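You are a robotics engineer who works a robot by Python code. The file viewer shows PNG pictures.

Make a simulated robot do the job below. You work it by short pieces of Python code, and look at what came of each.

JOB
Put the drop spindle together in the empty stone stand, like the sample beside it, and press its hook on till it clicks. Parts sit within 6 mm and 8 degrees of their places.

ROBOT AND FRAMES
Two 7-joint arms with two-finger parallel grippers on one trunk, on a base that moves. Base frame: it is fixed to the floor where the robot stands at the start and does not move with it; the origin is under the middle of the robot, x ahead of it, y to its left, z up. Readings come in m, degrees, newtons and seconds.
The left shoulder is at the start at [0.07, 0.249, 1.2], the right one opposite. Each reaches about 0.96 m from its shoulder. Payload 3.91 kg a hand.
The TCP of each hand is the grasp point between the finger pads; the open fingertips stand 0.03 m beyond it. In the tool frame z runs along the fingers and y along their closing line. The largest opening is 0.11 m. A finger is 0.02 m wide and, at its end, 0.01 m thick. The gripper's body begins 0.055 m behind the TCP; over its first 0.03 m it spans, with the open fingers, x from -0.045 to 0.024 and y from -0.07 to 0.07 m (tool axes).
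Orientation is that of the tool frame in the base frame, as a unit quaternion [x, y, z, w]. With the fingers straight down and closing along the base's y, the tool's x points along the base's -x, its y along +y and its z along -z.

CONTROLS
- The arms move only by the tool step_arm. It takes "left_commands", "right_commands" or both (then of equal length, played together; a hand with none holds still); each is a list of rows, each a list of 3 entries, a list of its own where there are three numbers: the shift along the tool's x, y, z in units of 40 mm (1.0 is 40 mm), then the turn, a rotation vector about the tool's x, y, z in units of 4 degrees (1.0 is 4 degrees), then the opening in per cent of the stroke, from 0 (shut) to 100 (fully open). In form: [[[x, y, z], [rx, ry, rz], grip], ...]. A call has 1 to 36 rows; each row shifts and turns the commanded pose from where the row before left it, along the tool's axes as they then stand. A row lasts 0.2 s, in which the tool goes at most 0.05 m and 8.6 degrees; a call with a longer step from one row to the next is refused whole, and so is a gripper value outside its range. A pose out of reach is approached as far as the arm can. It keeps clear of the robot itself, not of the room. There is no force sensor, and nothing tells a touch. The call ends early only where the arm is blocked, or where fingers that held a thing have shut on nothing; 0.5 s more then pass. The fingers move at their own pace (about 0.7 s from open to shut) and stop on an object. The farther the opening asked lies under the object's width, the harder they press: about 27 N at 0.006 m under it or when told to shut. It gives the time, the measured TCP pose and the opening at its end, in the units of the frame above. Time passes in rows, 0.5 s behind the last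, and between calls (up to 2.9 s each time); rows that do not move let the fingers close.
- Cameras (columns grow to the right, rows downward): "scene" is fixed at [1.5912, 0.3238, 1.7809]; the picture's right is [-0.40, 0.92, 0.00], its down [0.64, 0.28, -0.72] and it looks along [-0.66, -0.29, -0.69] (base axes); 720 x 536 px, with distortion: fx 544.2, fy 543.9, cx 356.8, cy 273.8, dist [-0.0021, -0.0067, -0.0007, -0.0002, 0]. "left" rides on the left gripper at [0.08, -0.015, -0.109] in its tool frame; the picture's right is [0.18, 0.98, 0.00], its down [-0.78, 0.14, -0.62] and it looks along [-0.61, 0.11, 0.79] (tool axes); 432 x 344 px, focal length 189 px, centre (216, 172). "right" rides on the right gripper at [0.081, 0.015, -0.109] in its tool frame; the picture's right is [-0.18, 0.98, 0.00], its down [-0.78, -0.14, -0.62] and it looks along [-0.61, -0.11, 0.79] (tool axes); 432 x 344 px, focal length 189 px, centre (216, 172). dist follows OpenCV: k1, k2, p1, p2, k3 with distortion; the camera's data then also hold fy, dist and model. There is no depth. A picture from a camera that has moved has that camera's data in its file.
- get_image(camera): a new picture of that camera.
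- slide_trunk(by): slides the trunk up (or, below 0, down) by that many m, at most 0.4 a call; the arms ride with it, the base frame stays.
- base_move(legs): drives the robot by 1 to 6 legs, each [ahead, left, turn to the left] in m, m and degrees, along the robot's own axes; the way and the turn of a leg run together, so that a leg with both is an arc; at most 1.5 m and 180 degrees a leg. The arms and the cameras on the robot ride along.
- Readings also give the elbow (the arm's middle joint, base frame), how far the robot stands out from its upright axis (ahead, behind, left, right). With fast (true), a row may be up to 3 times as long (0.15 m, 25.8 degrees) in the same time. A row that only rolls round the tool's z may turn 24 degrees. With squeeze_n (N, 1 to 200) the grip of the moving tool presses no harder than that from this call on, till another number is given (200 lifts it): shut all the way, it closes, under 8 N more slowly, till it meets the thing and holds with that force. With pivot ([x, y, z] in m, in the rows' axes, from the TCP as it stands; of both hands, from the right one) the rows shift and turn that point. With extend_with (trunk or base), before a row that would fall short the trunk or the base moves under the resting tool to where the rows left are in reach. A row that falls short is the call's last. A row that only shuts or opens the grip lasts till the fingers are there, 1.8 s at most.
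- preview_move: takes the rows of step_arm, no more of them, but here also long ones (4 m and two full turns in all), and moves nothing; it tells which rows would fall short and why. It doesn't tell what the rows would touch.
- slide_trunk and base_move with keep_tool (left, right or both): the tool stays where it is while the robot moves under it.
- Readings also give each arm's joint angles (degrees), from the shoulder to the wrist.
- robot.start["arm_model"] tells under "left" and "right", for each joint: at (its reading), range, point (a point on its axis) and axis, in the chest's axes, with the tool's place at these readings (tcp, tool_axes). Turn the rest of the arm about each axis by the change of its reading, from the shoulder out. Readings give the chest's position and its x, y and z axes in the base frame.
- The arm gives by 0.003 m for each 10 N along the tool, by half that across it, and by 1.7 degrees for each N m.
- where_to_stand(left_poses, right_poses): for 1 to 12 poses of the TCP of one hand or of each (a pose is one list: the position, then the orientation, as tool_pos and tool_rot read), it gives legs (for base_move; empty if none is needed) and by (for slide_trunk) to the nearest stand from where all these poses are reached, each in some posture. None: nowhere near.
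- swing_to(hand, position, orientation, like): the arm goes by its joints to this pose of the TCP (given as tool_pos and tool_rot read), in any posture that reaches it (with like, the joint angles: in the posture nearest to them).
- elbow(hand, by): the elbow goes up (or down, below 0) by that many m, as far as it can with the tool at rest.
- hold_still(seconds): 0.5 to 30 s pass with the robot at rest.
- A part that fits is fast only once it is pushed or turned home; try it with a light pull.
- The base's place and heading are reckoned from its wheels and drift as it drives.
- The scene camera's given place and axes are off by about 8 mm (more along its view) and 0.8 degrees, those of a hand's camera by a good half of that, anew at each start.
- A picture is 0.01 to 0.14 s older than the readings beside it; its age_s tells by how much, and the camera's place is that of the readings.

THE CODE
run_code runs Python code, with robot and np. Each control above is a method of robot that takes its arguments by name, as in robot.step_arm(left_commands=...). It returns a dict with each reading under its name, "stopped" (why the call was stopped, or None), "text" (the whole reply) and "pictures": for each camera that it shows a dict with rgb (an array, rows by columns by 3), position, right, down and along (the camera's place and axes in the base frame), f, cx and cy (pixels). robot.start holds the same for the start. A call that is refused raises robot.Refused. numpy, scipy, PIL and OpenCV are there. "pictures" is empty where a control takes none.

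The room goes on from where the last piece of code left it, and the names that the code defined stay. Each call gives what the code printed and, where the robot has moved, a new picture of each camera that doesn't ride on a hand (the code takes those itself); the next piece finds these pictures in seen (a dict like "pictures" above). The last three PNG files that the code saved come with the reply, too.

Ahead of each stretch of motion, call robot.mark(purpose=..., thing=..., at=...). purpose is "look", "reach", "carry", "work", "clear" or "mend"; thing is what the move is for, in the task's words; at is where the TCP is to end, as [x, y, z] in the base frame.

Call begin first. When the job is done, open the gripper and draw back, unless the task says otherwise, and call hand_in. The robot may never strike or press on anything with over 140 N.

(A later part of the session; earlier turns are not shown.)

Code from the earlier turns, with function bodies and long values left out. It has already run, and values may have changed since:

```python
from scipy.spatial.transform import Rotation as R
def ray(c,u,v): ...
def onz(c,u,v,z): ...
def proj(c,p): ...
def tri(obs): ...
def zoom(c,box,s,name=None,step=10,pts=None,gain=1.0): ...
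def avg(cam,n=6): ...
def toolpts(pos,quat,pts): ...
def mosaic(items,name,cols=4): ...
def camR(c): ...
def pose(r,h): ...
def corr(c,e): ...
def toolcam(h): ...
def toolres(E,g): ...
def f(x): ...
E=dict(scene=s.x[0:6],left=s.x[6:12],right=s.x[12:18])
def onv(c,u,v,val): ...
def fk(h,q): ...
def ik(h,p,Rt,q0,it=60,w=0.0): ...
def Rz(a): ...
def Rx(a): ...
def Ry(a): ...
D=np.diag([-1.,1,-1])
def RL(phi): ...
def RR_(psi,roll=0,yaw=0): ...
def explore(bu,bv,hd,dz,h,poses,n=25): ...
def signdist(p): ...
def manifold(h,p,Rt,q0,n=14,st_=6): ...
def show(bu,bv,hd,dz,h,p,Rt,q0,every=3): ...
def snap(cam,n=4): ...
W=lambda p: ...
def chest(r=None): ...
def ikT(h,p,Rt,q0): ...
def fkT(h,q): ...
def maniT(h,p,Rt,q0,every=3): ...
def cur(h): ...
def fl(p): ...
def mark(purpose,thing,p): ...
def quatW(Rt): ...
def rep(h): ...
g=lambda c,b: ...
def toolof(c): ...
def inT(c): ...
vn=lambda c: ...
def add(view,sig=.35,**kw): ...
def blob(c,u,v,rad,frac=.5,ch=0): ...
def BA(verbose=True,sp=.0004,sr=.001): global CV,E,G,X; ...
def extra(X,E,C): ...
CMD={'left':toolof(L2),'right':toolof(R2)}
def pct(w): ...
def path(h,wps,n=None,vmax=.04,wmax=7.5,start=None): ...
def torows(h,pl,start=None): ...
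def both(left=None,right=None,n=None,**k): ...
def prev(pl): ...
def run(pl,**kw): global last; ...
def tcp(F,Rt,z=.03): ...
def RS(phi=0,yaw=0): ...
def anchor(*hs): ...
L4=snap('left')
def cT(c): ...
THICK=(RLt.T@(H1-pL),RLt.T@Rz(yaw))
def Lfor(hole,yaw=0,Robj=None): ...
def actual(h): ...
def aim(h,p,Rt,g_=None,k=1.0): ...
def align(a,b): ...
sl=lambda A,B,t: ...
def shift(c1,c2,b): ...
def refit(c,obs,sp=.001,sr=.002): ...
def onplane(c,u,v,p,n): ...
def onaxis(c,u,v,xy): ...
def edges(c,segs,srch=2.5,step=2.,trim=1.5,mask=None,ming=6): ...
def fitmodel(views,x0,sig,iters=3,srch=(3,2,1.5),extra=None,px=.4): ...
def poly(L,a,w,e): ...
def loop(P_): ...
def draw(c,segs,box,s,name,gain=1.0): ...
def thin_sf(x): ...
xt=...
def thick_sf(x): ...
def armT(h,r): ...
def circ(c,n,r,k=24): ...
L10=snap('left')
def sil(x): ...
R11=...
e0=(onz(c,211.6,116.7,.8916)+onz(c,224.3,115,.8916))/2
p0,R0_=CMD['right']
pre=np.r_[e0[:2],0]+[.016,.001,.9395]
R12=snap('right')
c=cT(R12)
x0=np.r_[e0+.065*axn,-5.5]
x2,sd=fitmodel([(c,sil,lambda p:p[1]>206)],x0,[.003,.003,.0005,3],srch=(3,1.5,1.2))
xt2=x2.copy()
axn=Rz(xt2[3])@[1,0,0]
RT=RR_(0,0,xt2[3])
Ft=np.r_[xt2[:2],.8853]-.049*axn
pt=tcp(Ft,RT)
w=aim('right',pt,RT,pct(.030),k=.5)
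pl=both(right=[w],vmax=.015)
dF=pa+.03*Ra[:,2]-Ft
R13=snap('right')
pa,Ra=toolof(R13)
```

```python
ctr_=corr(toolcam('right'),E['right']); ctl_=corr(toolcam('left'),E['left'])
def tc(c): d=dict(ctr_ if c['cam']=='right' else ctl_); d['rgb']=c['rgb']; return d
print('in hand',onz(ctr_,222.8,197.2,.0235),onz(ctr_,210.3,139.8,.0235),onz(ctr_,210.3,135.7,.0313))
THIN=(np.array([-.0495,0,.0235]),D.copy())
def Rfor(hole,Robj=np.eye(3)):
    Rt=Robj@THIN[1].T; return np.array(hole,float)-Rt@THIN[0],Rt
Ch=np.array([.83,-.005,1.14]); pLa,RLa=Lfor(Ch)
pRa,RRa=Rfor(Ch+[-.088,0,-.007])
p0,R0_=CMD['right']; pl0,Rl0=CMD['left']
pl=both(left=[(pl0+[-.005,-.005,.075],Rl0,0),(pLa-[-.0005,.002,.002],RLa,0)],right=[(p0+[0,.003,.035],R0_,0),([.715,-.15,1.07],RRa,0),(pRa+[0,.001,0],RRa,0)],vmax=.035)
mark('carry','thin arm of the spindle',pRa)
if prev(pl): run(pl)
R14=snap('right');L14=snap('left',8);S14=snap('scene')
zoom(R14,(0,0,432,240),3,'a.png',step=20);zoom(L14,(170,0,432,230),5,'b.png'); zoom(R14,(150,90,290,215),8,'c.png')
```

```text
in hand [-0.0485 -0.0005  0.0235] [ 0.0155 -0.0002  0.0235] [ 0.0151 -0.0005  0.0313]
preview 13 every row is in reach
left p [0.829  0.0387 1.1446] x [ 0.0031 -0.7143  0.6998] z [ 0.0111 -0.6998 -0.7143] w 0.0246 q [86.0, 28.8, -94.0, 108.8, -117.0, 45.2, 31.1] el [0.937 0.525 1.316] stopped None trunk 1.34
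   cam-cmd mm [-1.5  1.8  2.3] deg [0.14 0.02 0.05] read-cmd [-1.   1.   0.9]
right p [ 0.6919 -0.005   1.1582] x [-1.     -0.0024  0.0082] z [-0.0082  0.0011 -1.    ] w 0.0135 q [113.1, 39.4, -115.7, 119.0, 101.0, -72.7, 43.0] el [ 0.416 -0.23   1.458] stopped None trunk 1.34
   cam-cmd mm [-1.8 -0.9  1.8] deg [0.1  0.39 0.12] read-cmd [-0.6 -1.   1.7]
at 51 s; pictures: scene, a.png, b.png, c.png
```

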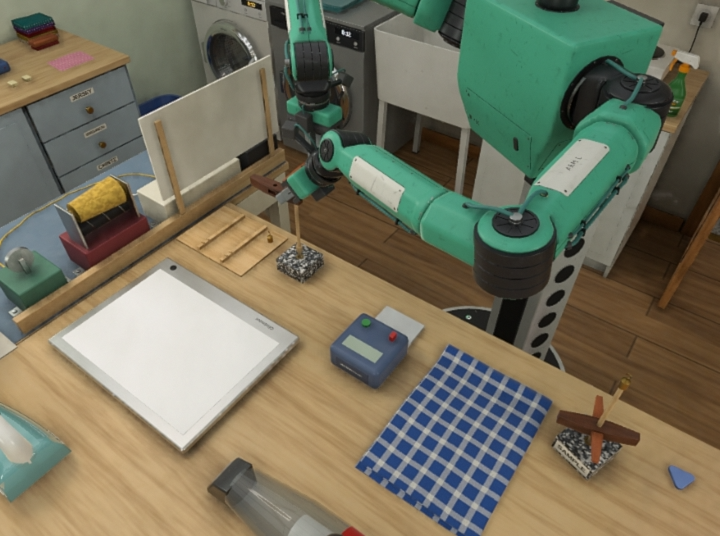

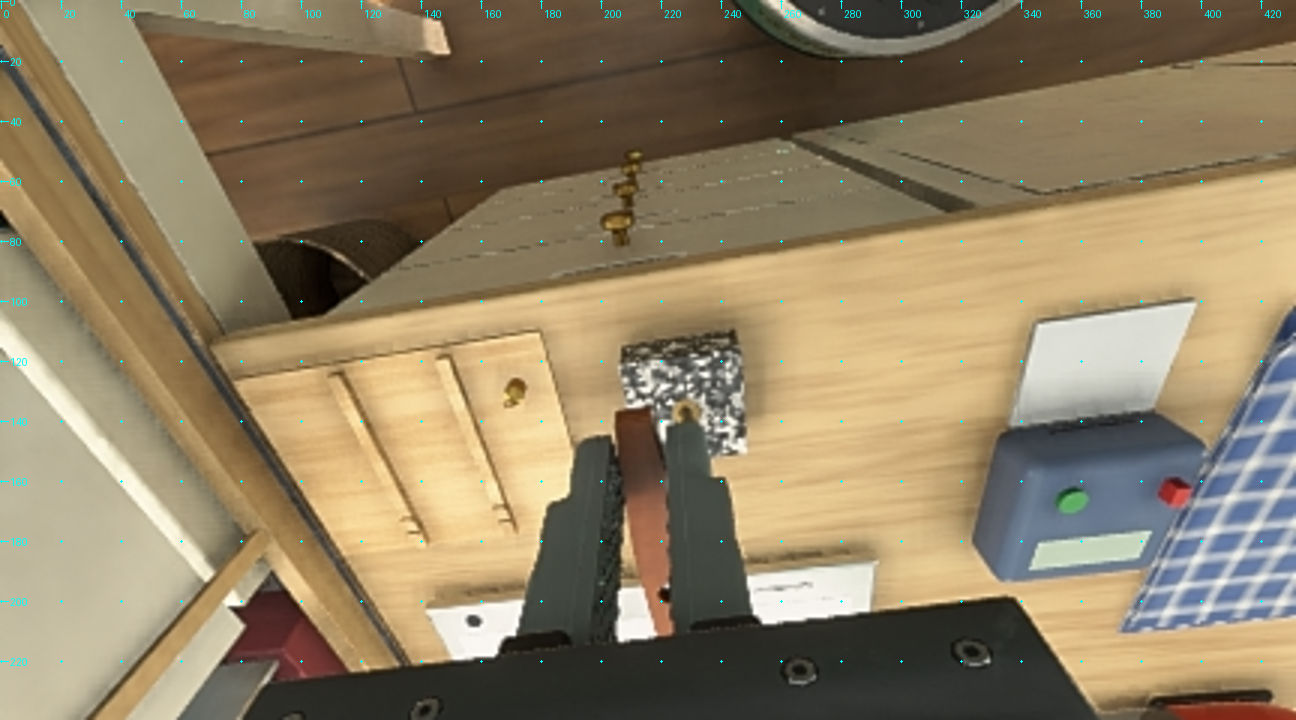

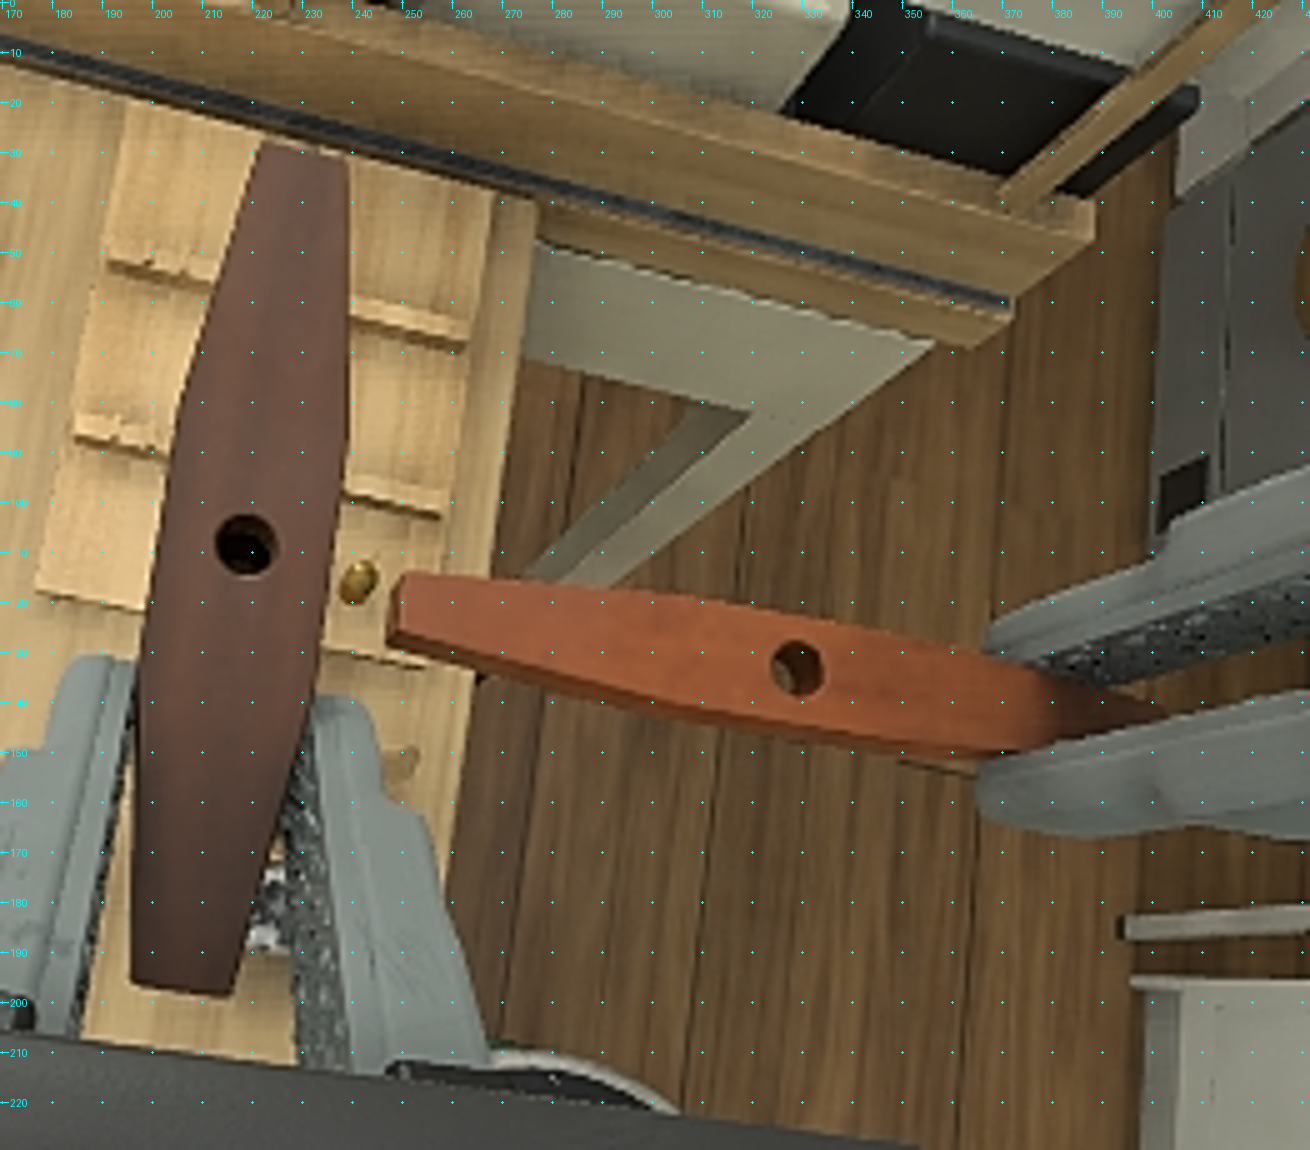

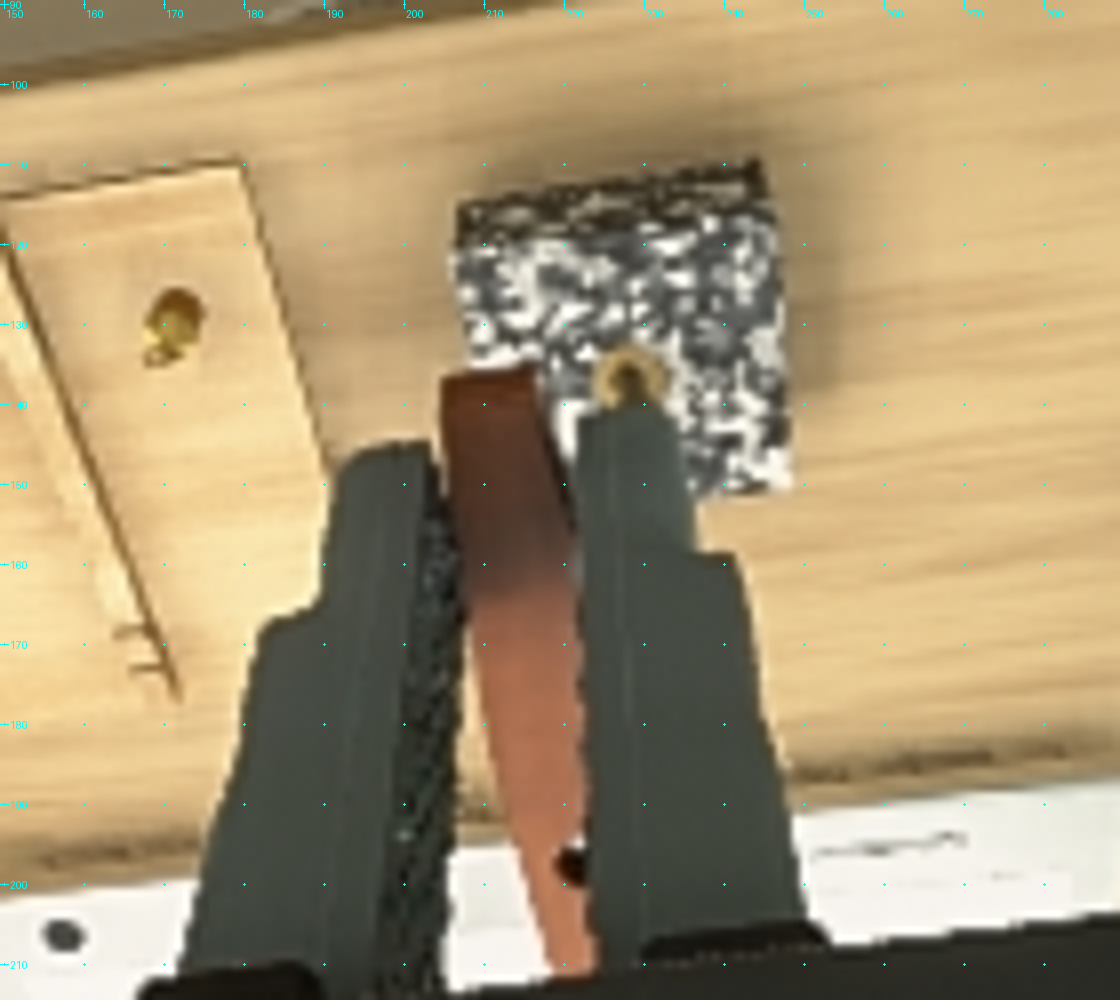

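```python
print({n:np.round(proj(cT(L14),X[n]),1).tolist() for n in ('dot','trayA','trayB','railb1','railb2','rail1','rail2','railc')})
print({n:np.round(proj(cT(R14),X[n]),1).tolist() for n in ('dot','trayA','stand','card1','card2','green','st3','rail1','rail2')})
def rv(x): return R.from_rotvec(np.radians(x)).as_matrix()
def hole_segs(p,Ro,r=.0046,k=8): return loop([p+Ro@[r*1.04*np.cos(t),r*1.04*np.sin(t),0] for t in np.linspace(0,2*np.pi,k,endpoint=False)])
def thick_segs(p,Ro): return loop(np.c_[poly(.0649,.0198,.013,.0069),np.zeros(8)]@(Ro@Rz(90)).T+p)
sfk=lambda x: thick_segs(THICK[0]+THICK[1]@x[:3],THICK[1]@rv(x[3:]))
for cc in (L4,L10,L14):
    xk,sd=fitmodel([(tc(cc),sfk,lambda p:128<p[1]<165)],np.zeros(6),[.002,.002,.002,.5,.3,1],srch=(2,1.5,1.2)); print(xk,sd)
mosaic([(L14,*proj(cT(L14),X[n]),12,13,1) for n in ('dot','trayA','trayB','railc')]+[(R14,*proj(cT(R14),X[n]),12,13,1) for n in ('card1','card2','green','trayA')],'a.png')
zoom(L14,(240,100,410,170),8,'b.png')
```

```text
{'dot': [145.5, 43.7], 'trayA': [254.1, 133.8], 'trayB': [176.3, 118.2], 'railb1': [190.6, 52.0], 'railb2': [183.7, 86.8], 'rail1': [263.3, 67.5], 'rail2': [257.7, 101.4], 'railc': [386.6, 47.8]}
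{'dot': [157.5, 207.0], 'trayA': [180.1, 110.2], 'stand': [228.1, 137.1], 'card1': [344.7, 106.9], 'card2': [397.0, 98.4], 'green': [357.3, 167.0], 'st3': [249.2, 150.8], 'rail1': [109.8, 123.6], 'rail2': [147.2, 119.0]}
fit n [146] med px 0.13
[-0.0003 -0.0002 -0.0015 -0.0972  0.0203 -0.1896] [0.     0.0001 0.0003 0.3311 0.2986 0.0561]
fit n [148] med px 0.11
[-0.0003 -0.0002 -0.0012  0.4699  0.008  -0.2433] [0.     0.0001 0.0003 0.3623 0.2966 0.0533]
fit n [148] med px 0.14
[-0.0003 -0.0002 -0.0012 -0.613  -0.0452 -0.1642] [0.     0.0001 0.0004 0.4158 0.3073 0.0591]
at 51 s; pictures: a.png, b.png
```

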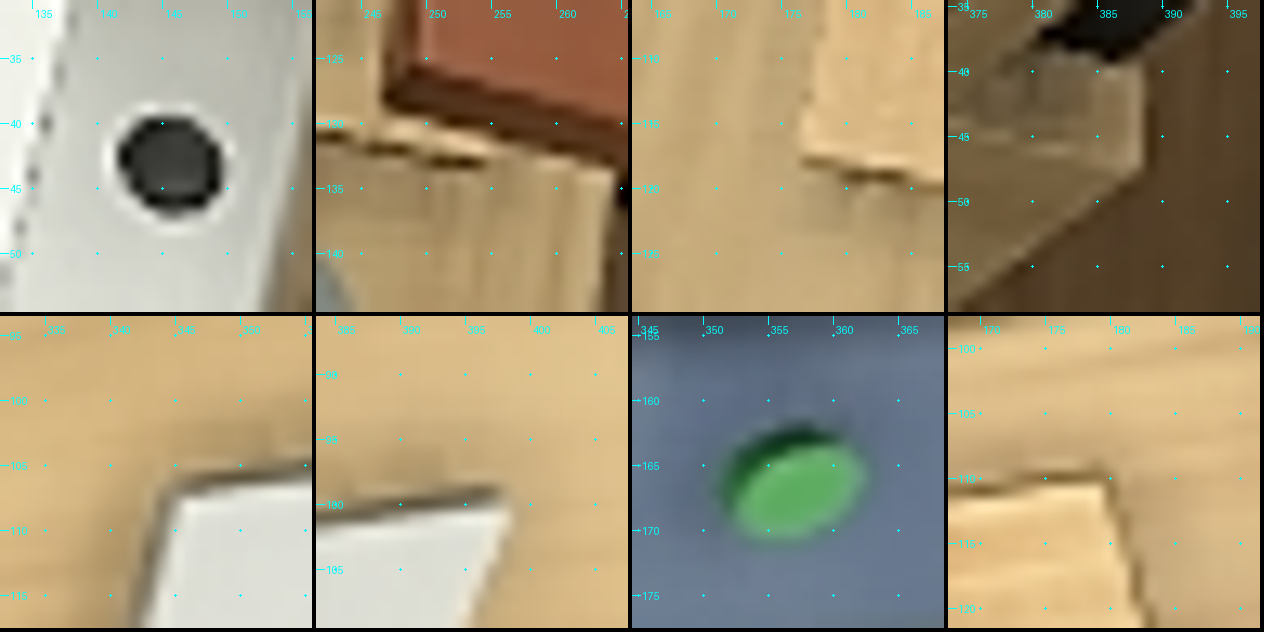

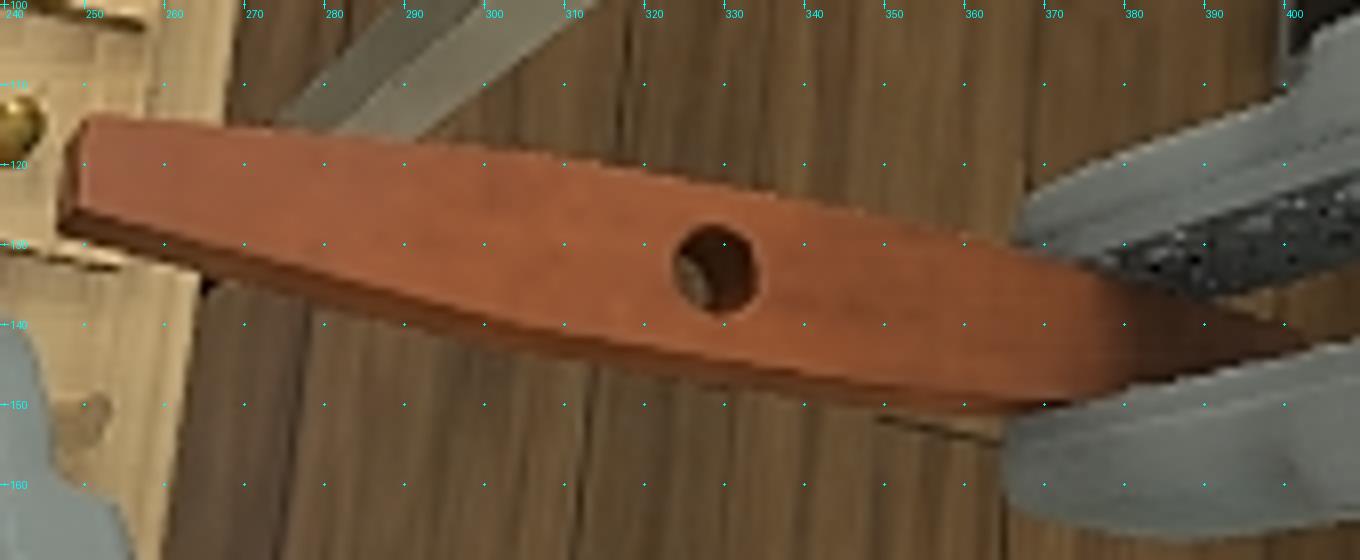

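```python
THICK=(THICK[0]+THICK[1]@[-.0003,-.0002,-.0011],THICK[1]@Rz(-.2))
A2=lambda *a: np.array(a,float)
cL=refit(L14,[(X['dot'],A2(145.7,43.2),.15),(X['trayA'],A2(254.9,132.9),.4),(X['trayB'],A2(176.3,117.3),.4),(X['railc'],A2(388.5,47.3),1)])
cR=refit(R14,[(X['dot'],A2(*blob(R14,157.4,206.5,4)[:2]),.15),(X['trayA'],A2(179.7,110),.3),(X['stand'],A2(228.2,136.8),.3),(X['card1'],A2(344.9,107.3),.8),(X['card2'],A2(398.8,100.1),1),(X['green'],A2(357.3,167),.8)])
def toolT(cam):
    h=cam['cam']; m=ctl_ if h=='left' else ctr_; Rt=camR(cam)@camR(m).T; return cam['position']-Rt@m['position'],Rt
def red(c):
    d=dict(c); a=c['rgb'].astype(float); d['rgb']=np.stack([(a[...,0]-a[...,1])*2,a[...,0],a[...,0]*0],-1); return d
def thin_top(p,Ro): return np.c_[poly(.065,.0203,.0088,.0048),np.zeros(8)]@Ro.T+p
pL,RLt=toolT(cL); pR,RRt=toolT(cR); Ho=pL+RLt@THICK[0]; Ro=RLt@THICK[1]
THIN=(np.array([-.0492,-.0007,.0237]),D.copy())
Hn=pR+RRt@THIN[0]; Rn=RRt@THIN[1]
def report(Hn,Rn): print(' hole',np.round(Ro.T@(Hn-Ho)*1000,1),'tip',np.round(Ro.T@(Hn+Rn@[.065,0,0]-Ho)*1000,1),'rot',np.round(np.degrees(R.from_matrix(Ro.T@Rn).as_rotvec()),2))
print('kinematic');report(Hn,Rn)
P_n=lambda x:(Hn+x[:3],Rn@rv(x[3:]))
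sfl=lambda x:[s_ for i,s_ in enumerate(loop(thin_top(*P_n(x)))) if i!=7]
ex=lambda x:(proj(cL,P_n(x)[0])-[328.9,133.2])/.15
x,sd=fitmodel([(red(cL),sfl,lambda p:p[0]>365)],np.zeros(6),[.003,.003,.003,1,.4,1],srch=(2,1.2,1),extra=ex); print('left only',sd);report(*P_n(x))
def ex2(x):
    p,Rr=P_n(x); return np.r_[ex(x),(proj(cR,p)-[222.4,197.5])/.6,(proj(cR,p+Rr@[-.065,0,-.0078])-[210.3,135.9])/.6]
x,sd=fitmodel([(red(cL),sfl,lambda p:p[0]>365)],np.zeros(6),[.002,.002,.0015,1,.4,1],srch=(2,1.2,1),extra=ex2); print('both',sd,ex2(x));report(*P_n(x))
draw(cL,sfl(x)+hole_segs(*P_n(x))+thick_segs(Ho,Ro)+hole_segs(Ho,Ro)+loop([pR+RRt@[a,-.00675,b] for a,b in [(-.01,.0293),(.01,.0293),(.01,-.02),(-.01,-.02)]])+loop([pR+RRt@[a,.00675,b] for a,b in [(-.01,.0293),(.01,.0293),(.01,-.02),(-.01,-.02)]]),np.array((190,80,420,175)),6,'a.png')
```

```text
refit [-0.2  0.6  0.4 -0.9 -1.6  0.7] [ 0.2 -0.5 -1.   1.   0.8  1.1 -1.1 -0.4]
blob 157.49 206.53 d 4.53
refit [ 0.3 -0.1  0.1 -1.4 -0.6 -1.5] [-0.3  0.6  1.5 -0.5 -0.3  0.3 -0.  -0.7 -1.5 -1.7  0.  -0.1]
kinematic
 hole [-89.  -1.  -4.] tip [-24.   -0.6  -4.5] rot [-0.19  0.4   0.35]
fit n [119] med px 0.09
left only [0.0003 0.0002 0.0005 0.6705 0.373  0.1835]
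 hole [-89.8   0.8  -4. ] tip [-24.8   1.7  -4.5] rot [-0.    0.42  0.77]
fit n [119] med px 0.1
both [0.0003 0.0002 0.0005 0.6771 0.3806 0.1876] [-0.0646  0.3618  3.4749 -0.9441  1.8818 -3.3825]
 hole [-89.7   0.9  -3.9] tip [-24.7   1.8  -4.3] rot [0.12 0.35 0.81]
at 51 s; pictures: a.png
```

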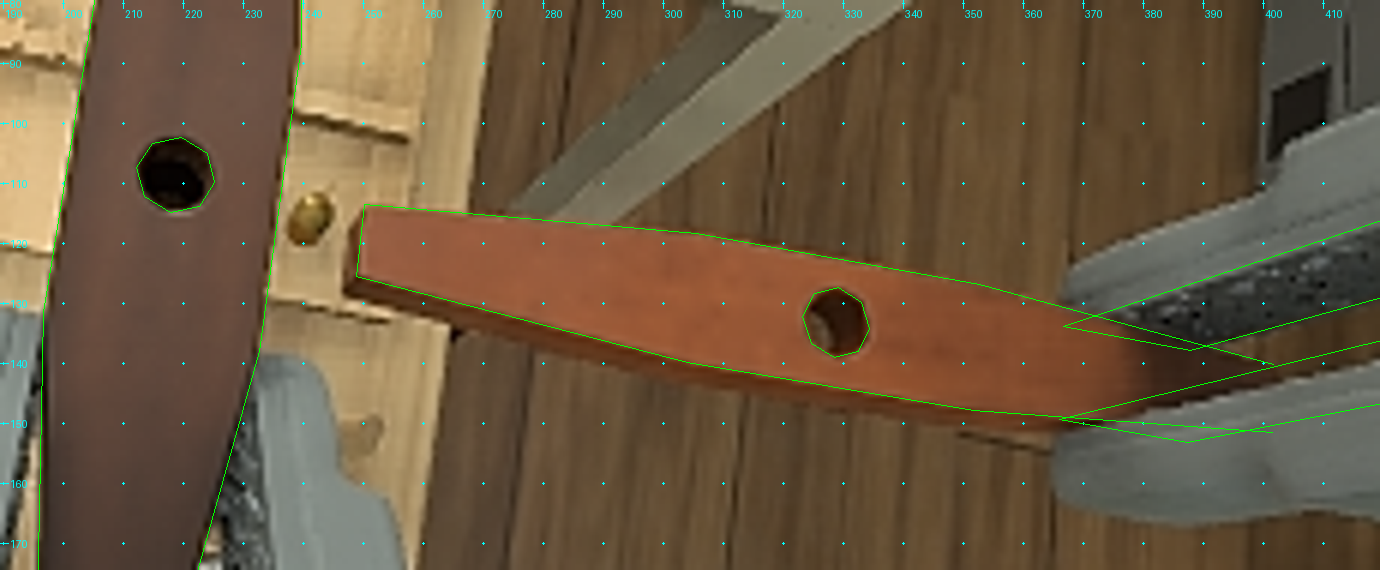

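```python
REL=(np.array([-.0898,.0008,-.0041]),rv([0,.42,.77]))
def objcam(c):
    d=tc(c); d['position']=THICK[1].T@(d['position']-THICK[0])
    for k in ('right','down','along'): d[k]=THICK[1].T@d[k]
    return d
def relmove(target):
    """right-hand command that takes the thin arm from REL to target (thick-arm frame)"""
    Ro=actual('left')[1]@THICK[1]; pc,Rc=CMD['right']; Hc=pc+Rc@THIN[0]
    dR=Ro@target[1]@REL[1].T@Ro.T; Rn=dR@Rc
    return (Hc+Ro@(target[0]-REL[0])-Rn@THIN[0],Rn,0)
def measure(guess,name='a.png',hole=True,sig=(.002,.002,.002,.7,.35,.8)):
    c=snap('left',6); oc=objcam(c); Pn=lambda x:(guess[0]+x[:3],guess[1]@rv(x[3:]))
    def mask(p):
        q=onz(oc,*p,guess[0][2]); q0=onz(oc,*p,0)
        return abs(q0[0])<.0155 or abs(q[0])<.0155 or q[0]<guess[0][0]-.031
    sf=lambda x:[s_ for i,s_ in enumerate(loop(thin_top(*Pn(x)))) if i!=7]+(hole_segs(*Pn(x),r=.0045) if hole else [])
    x,sd=fitmodel([(red(oc),sf,mask)],np.zeros(6),sig,iters=4,srch=(2,1.5,1.2,1)); p,Rr=Pn(x)
    print(' hole',np.round(p*1000,1),'tip',np.round((p+Rr@[.065,0,0])*1000,1),'rot',np.round(np.degrees(R.from_matrix(Rr).as_rotvec()),2),'sd',np.round(sd[:3]*1000,1))
    pL,RLt=toolof(c);pR,RRt=actual('right');Ro=RLt@THICK[1]
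    print(' kin hole',np.round(Ro.T@(pR+RRt@THIN[0]-pL-RLt@THICK[0])*1000,1),np.round(np.degrees(R.from_matrix(Ro.T@RRt@THIN[1]).as_rotvec()),2))
    draw(oc,sf(x),np.array((130,70,410,175)),5,name); return (p,Rr),c
m,_=measure(REL)
tg=(np.array([-.081,0,-.007]),np.eye(3)); w=relmove(tg)
mark('work','thin arm into the slot of the thick arm',w[0])
run(both(right=[w],n=2)); m,L15=measure(tg,'b.png')
```

```text
fit n [134] med px 0.09
 hole [-89.7   0.9  -3.9] tip [-24.8   1.7  -4.4] rot [0.05 0.44 0.76] sd [0.3 0.2 0.5]
 kin hole [-88.9  -0.4  -4.8] [-0.04  0.38  0.27]
right p [ 0.7019 -0.0047  1.1552] x [-0.9999  0.0157 -0.002 ] z [ 0.002   0.0002 -1.    ] w 0.0135 q [112.4, 38.5, -115.6, 117.6, 100.4, -72.1, 43.7] el [ 0.424 -0.229  1.459] stopped None trunk 1.34
   cam-cmd mm [-0.5 -0.9  2.2] deg [ 0.12  0.43 -0.07] read-cmd [ 0.7 -0.6  2. ]
fit n [128] med px 0.1
 hole [-79.9  -0.3  -7.2] tip [-14.9  -0.4  -7.2] rot [-0.13  0.01 -0.15] sd [0.5 0.3 0.7]
 kin hole [-79.1  -1.7  -7.1] [-0.03 -0.02 -0.65]
at 51 s; pictures: scene, a.png, b.png
```

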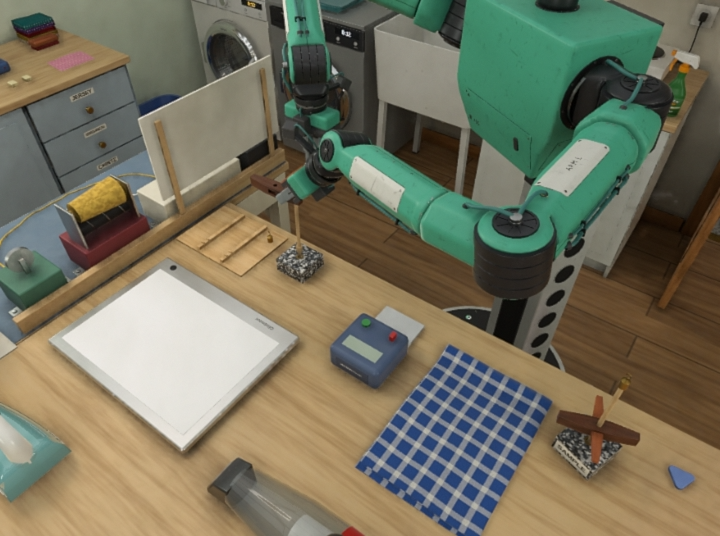

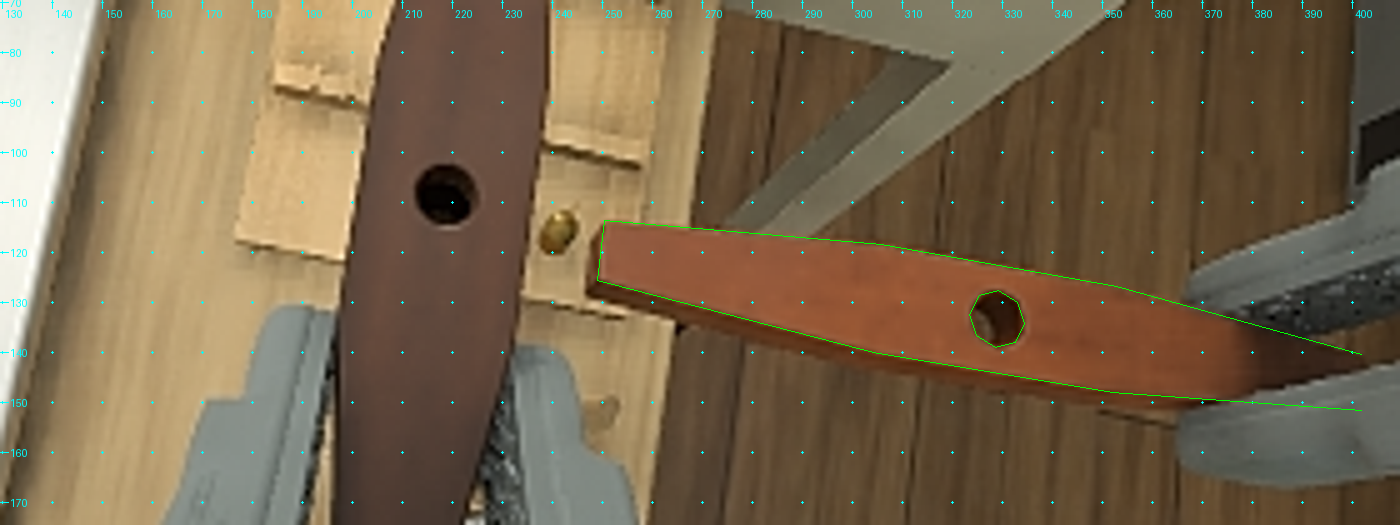

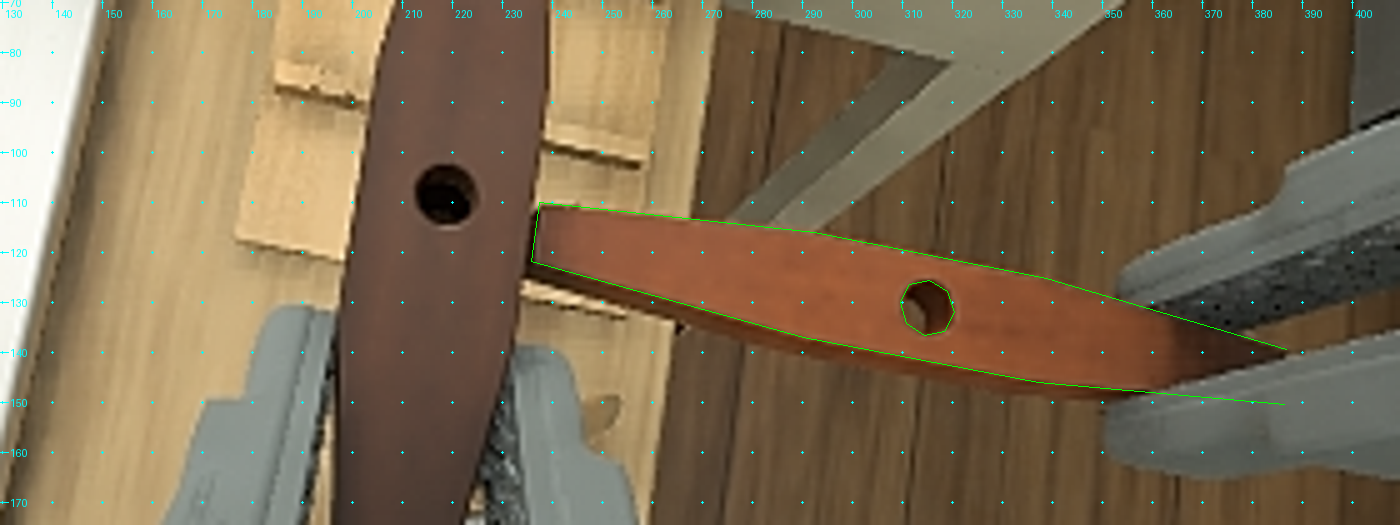

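```python
REL=m; tg=(np.array([-.069,0,-.007]),REL[1]); w=relmove(tg)
mark('work','thin arm into the slot of the thick arm',w[0])
run(both(right=[w],n=3)); m,L16=measure(tg,'b.png')
R16=snap('right'); zoom(R16,(150,90,290,215),6,'c.png')
```

```text
right p [ 0.7129 -0.0042  1.1525] x [-0.9999  0.0157 -0.002 ] z [ 0.002   0.0002 -1.    ] w 0.0135 q [111.8, 37.3, -115.3, 115.8, 100.7, -72.2, 43.0] el [ 0.431 -0.226  1.455] stopped None trunk 1.34
   cam-cmd mm [ 1.3 -1.6  0.2] deg [ 0.09  0.33 -0.13] read-cmd [ 0.8 -0.3 -0.9]
fit n [114] med px 0.1
 hole [-69.2  -0.4  -7.8] tip [-4.2 -0.9 -7.8] rot [-0.15  0.   -0.41] sd [0.4 0.3 0.8]
 kin hole [-66.3  -2.1  -8.9] [-0.05 -0.11 -0.7 ]
at 52 s; pictures: scene, b.png, c.png
```

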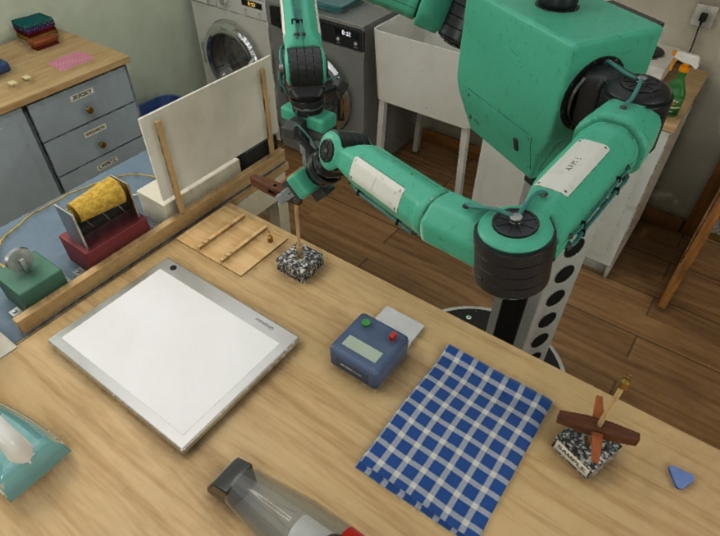

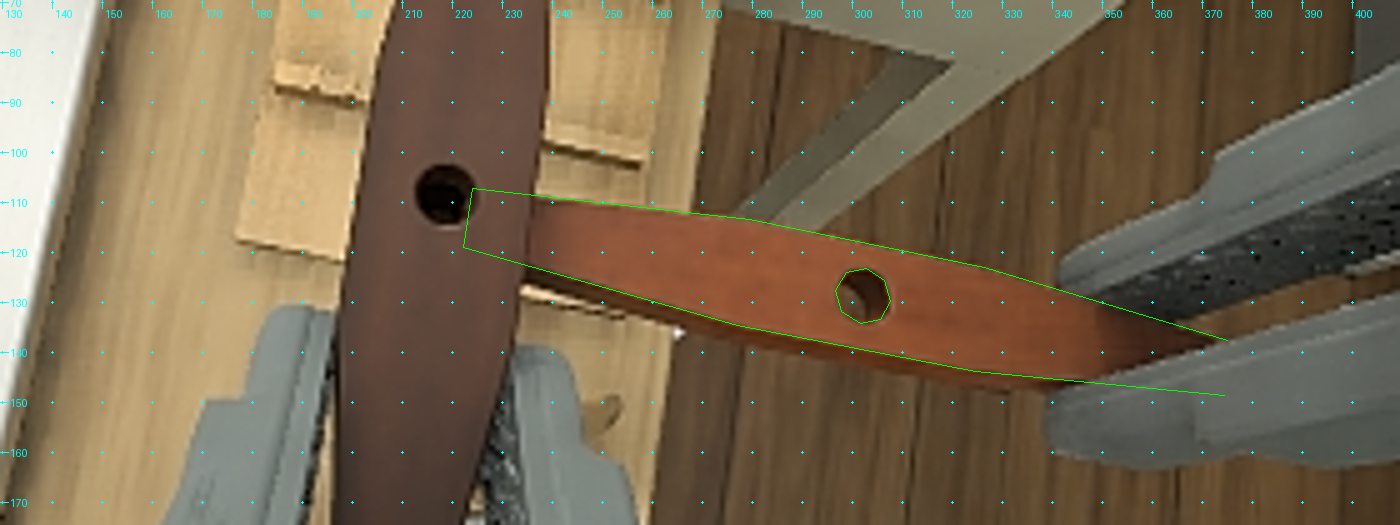

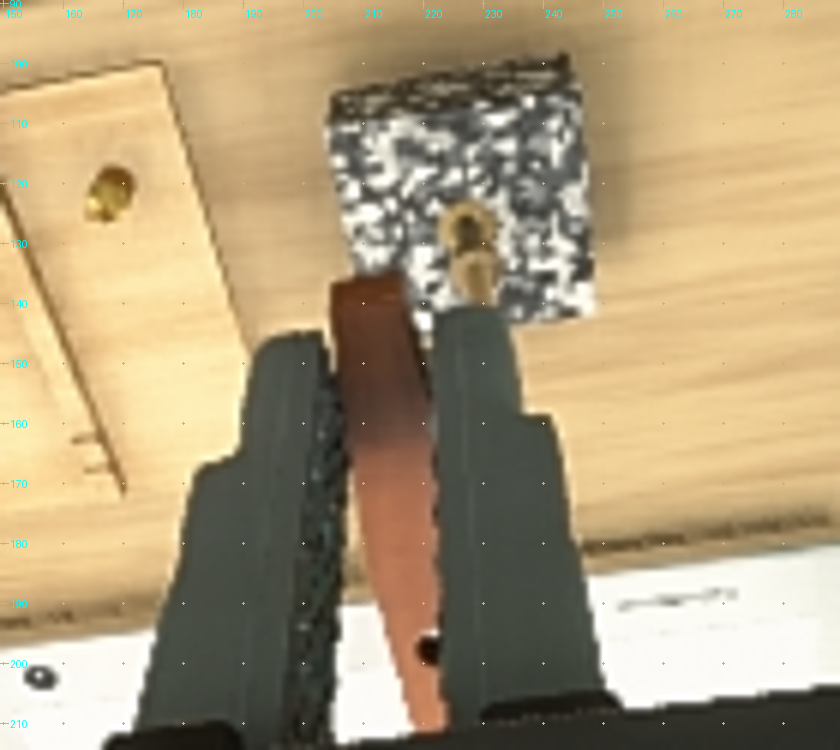

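```python
REL=m; tg=(np.array([-.024,0,-.0072]),np.eye(3)); w=relmove(tg)
mark('work','thin arm into the slot of the thick arm',w[0])
run(both(right=[w],vmax=.009)); m,L17=measure(tg,'b.png')
R17=snap('right'); zoom(R17,(0,0,432,344),3,'c.png',step=20); zoom(L17,(0,0,432,344),3,'a.png',step=20)
```

```text
right p [ 0.7587 -0.0041  1.1551] x [-1.      0.0075  0.    ] z [ 0. -0. -1.] w 0.0134 q [110.3, 32.2, -114.4, 107.6, 102.7, -72.5, 39.4] el [ 0.465 -0.21   1.452] stopped None trunk 1.3391
   cam-cmd mm [ 0.3 -0.2  1. ] deg [-0.02  0.4  -0.09] read-cmd [1.4 0.  1.1]
fit n [101] med px 0.13
 hole [-23.3   0.3  -6.9] tip [41.6 -1.  -6.9] rot [ 1.82 -0.02 -1.09] sd [0.1 0.2 0.5]
 kin hole [-21.8   0.4  -6.6] [-0.17  0.07 -0.4 ]
at 54 s; pictures: scene, b.png, c.png, a.png
```

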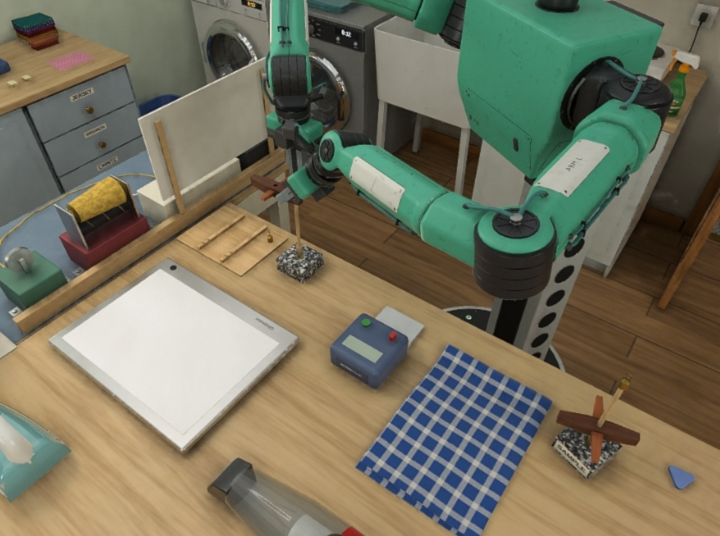

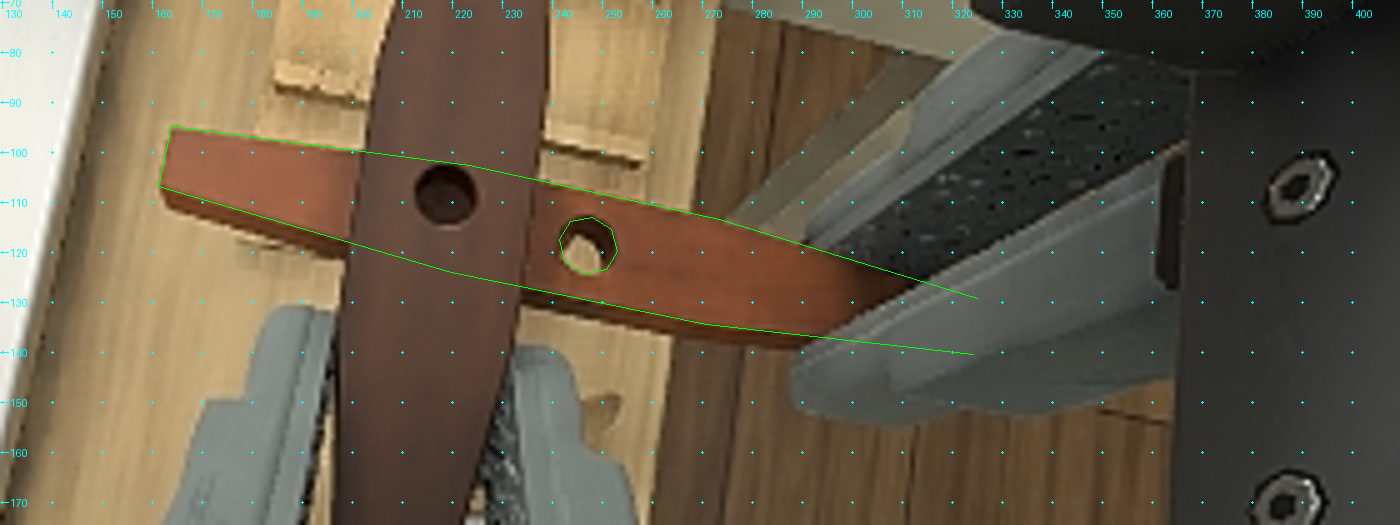

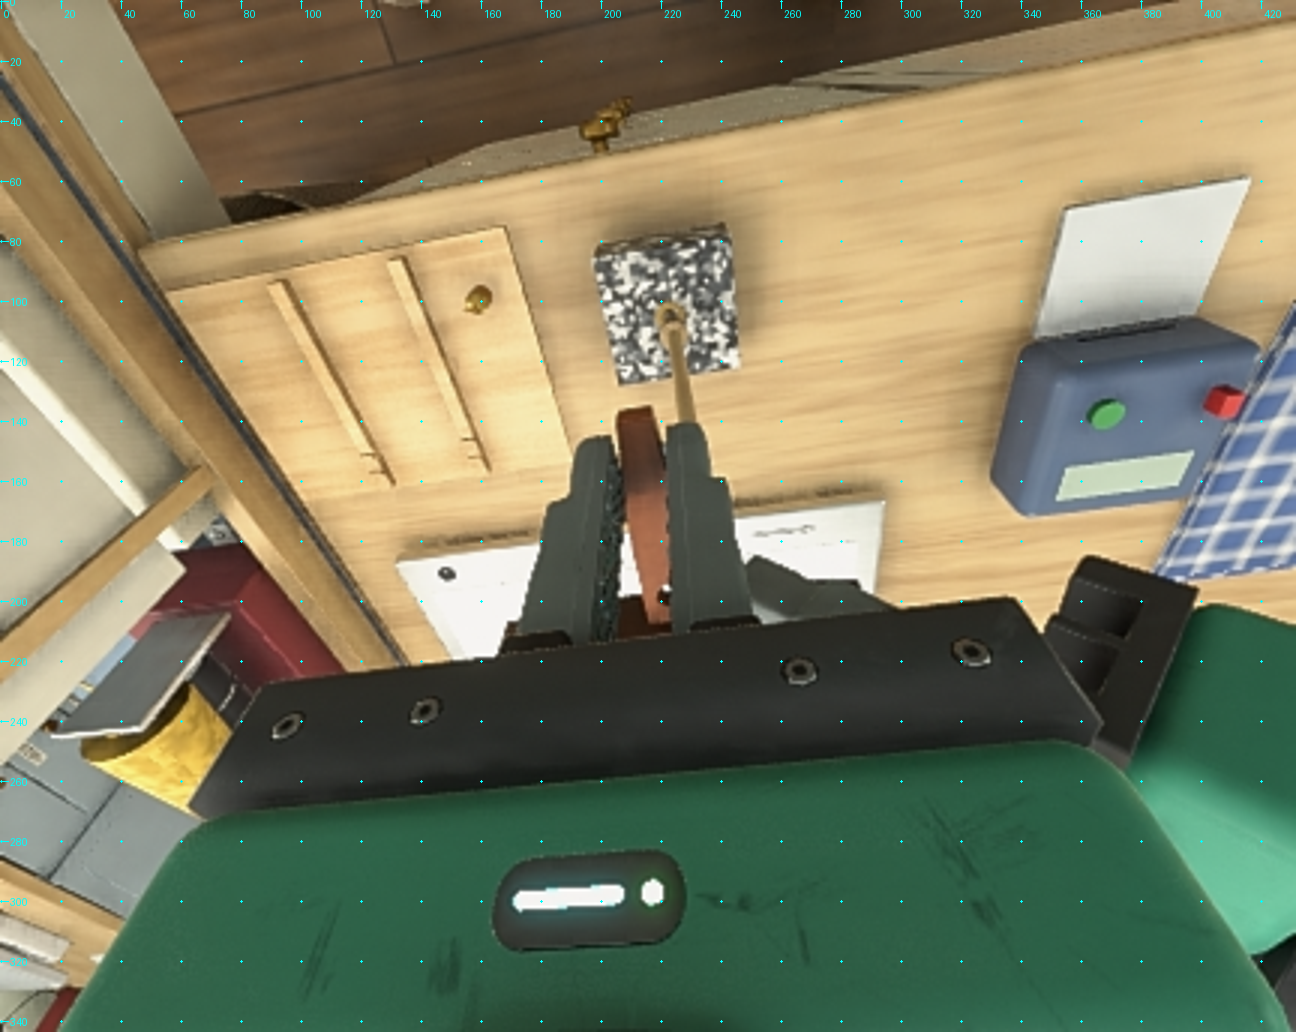

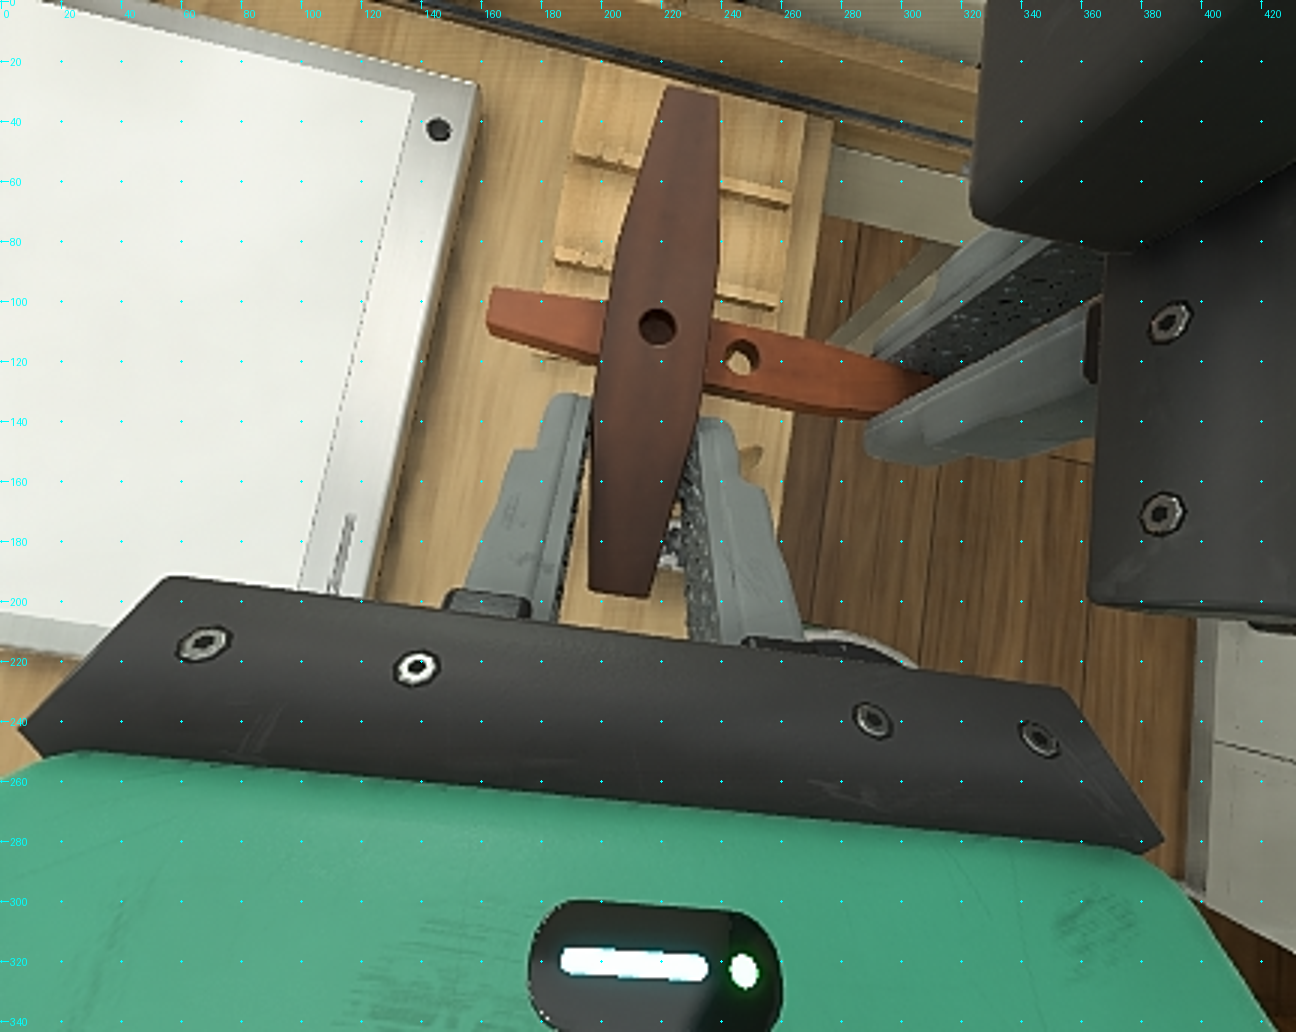

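```python
REL=(m[0],rv([0,0,-.7])); tg=(np.array([0,0,-.0074]),np.eye(3)); w=relmove(tg)
mark('work','thin arm into the slot of the thick arm',w[0])
run(both(right=[w],vmax=.007)); m,L18=measure(tg,'b.png',hole=False,sig=(.002,.002,.0006,.7,.35,.8))
zoom(L18,(200,92,240,125),25,'a.png',step=5,gain=2.2,pts=[proj(objcam(L18),A2(.0045*np.cos(t),.0045*np.sin(t),-.0074)) for t in np.linspace(0,6.28,24)])
R18=snap('right'); zoom(R18,(130,90,330,230),6,'c.png')
```

```text
right p [ 0.7803 -0.005   1.1526] x [-1.     -0.0004  0.0004] z [-0.0004  0.004  -1.    ] w 0.0134 q [108.9, 29.9, -113.5, 103.2, 103.3, -73.0, 37.0] el [ 0.48  -0.2    1.451] stopped None trunk 1.3391
   cam-cmd mm [ 1.  -0.6 -0.9] deg [ 0.11  0.44 -0.17] read-cmd [-0.3 -0.  -0.9]
fit n [90] med px 0.1
 hole [ 0.7 -0.4 -7.6] tip [65.6 -2.  -7.5] rot [ 1.5  -0.05 -1.38] sd [0.3 0.3 0.6]
 kin hole [ 2.  -0.3 -8.4] [-0.13  0.15  0.18]
at 55 s; pictures: scene, b.png, a.png, c.png
```

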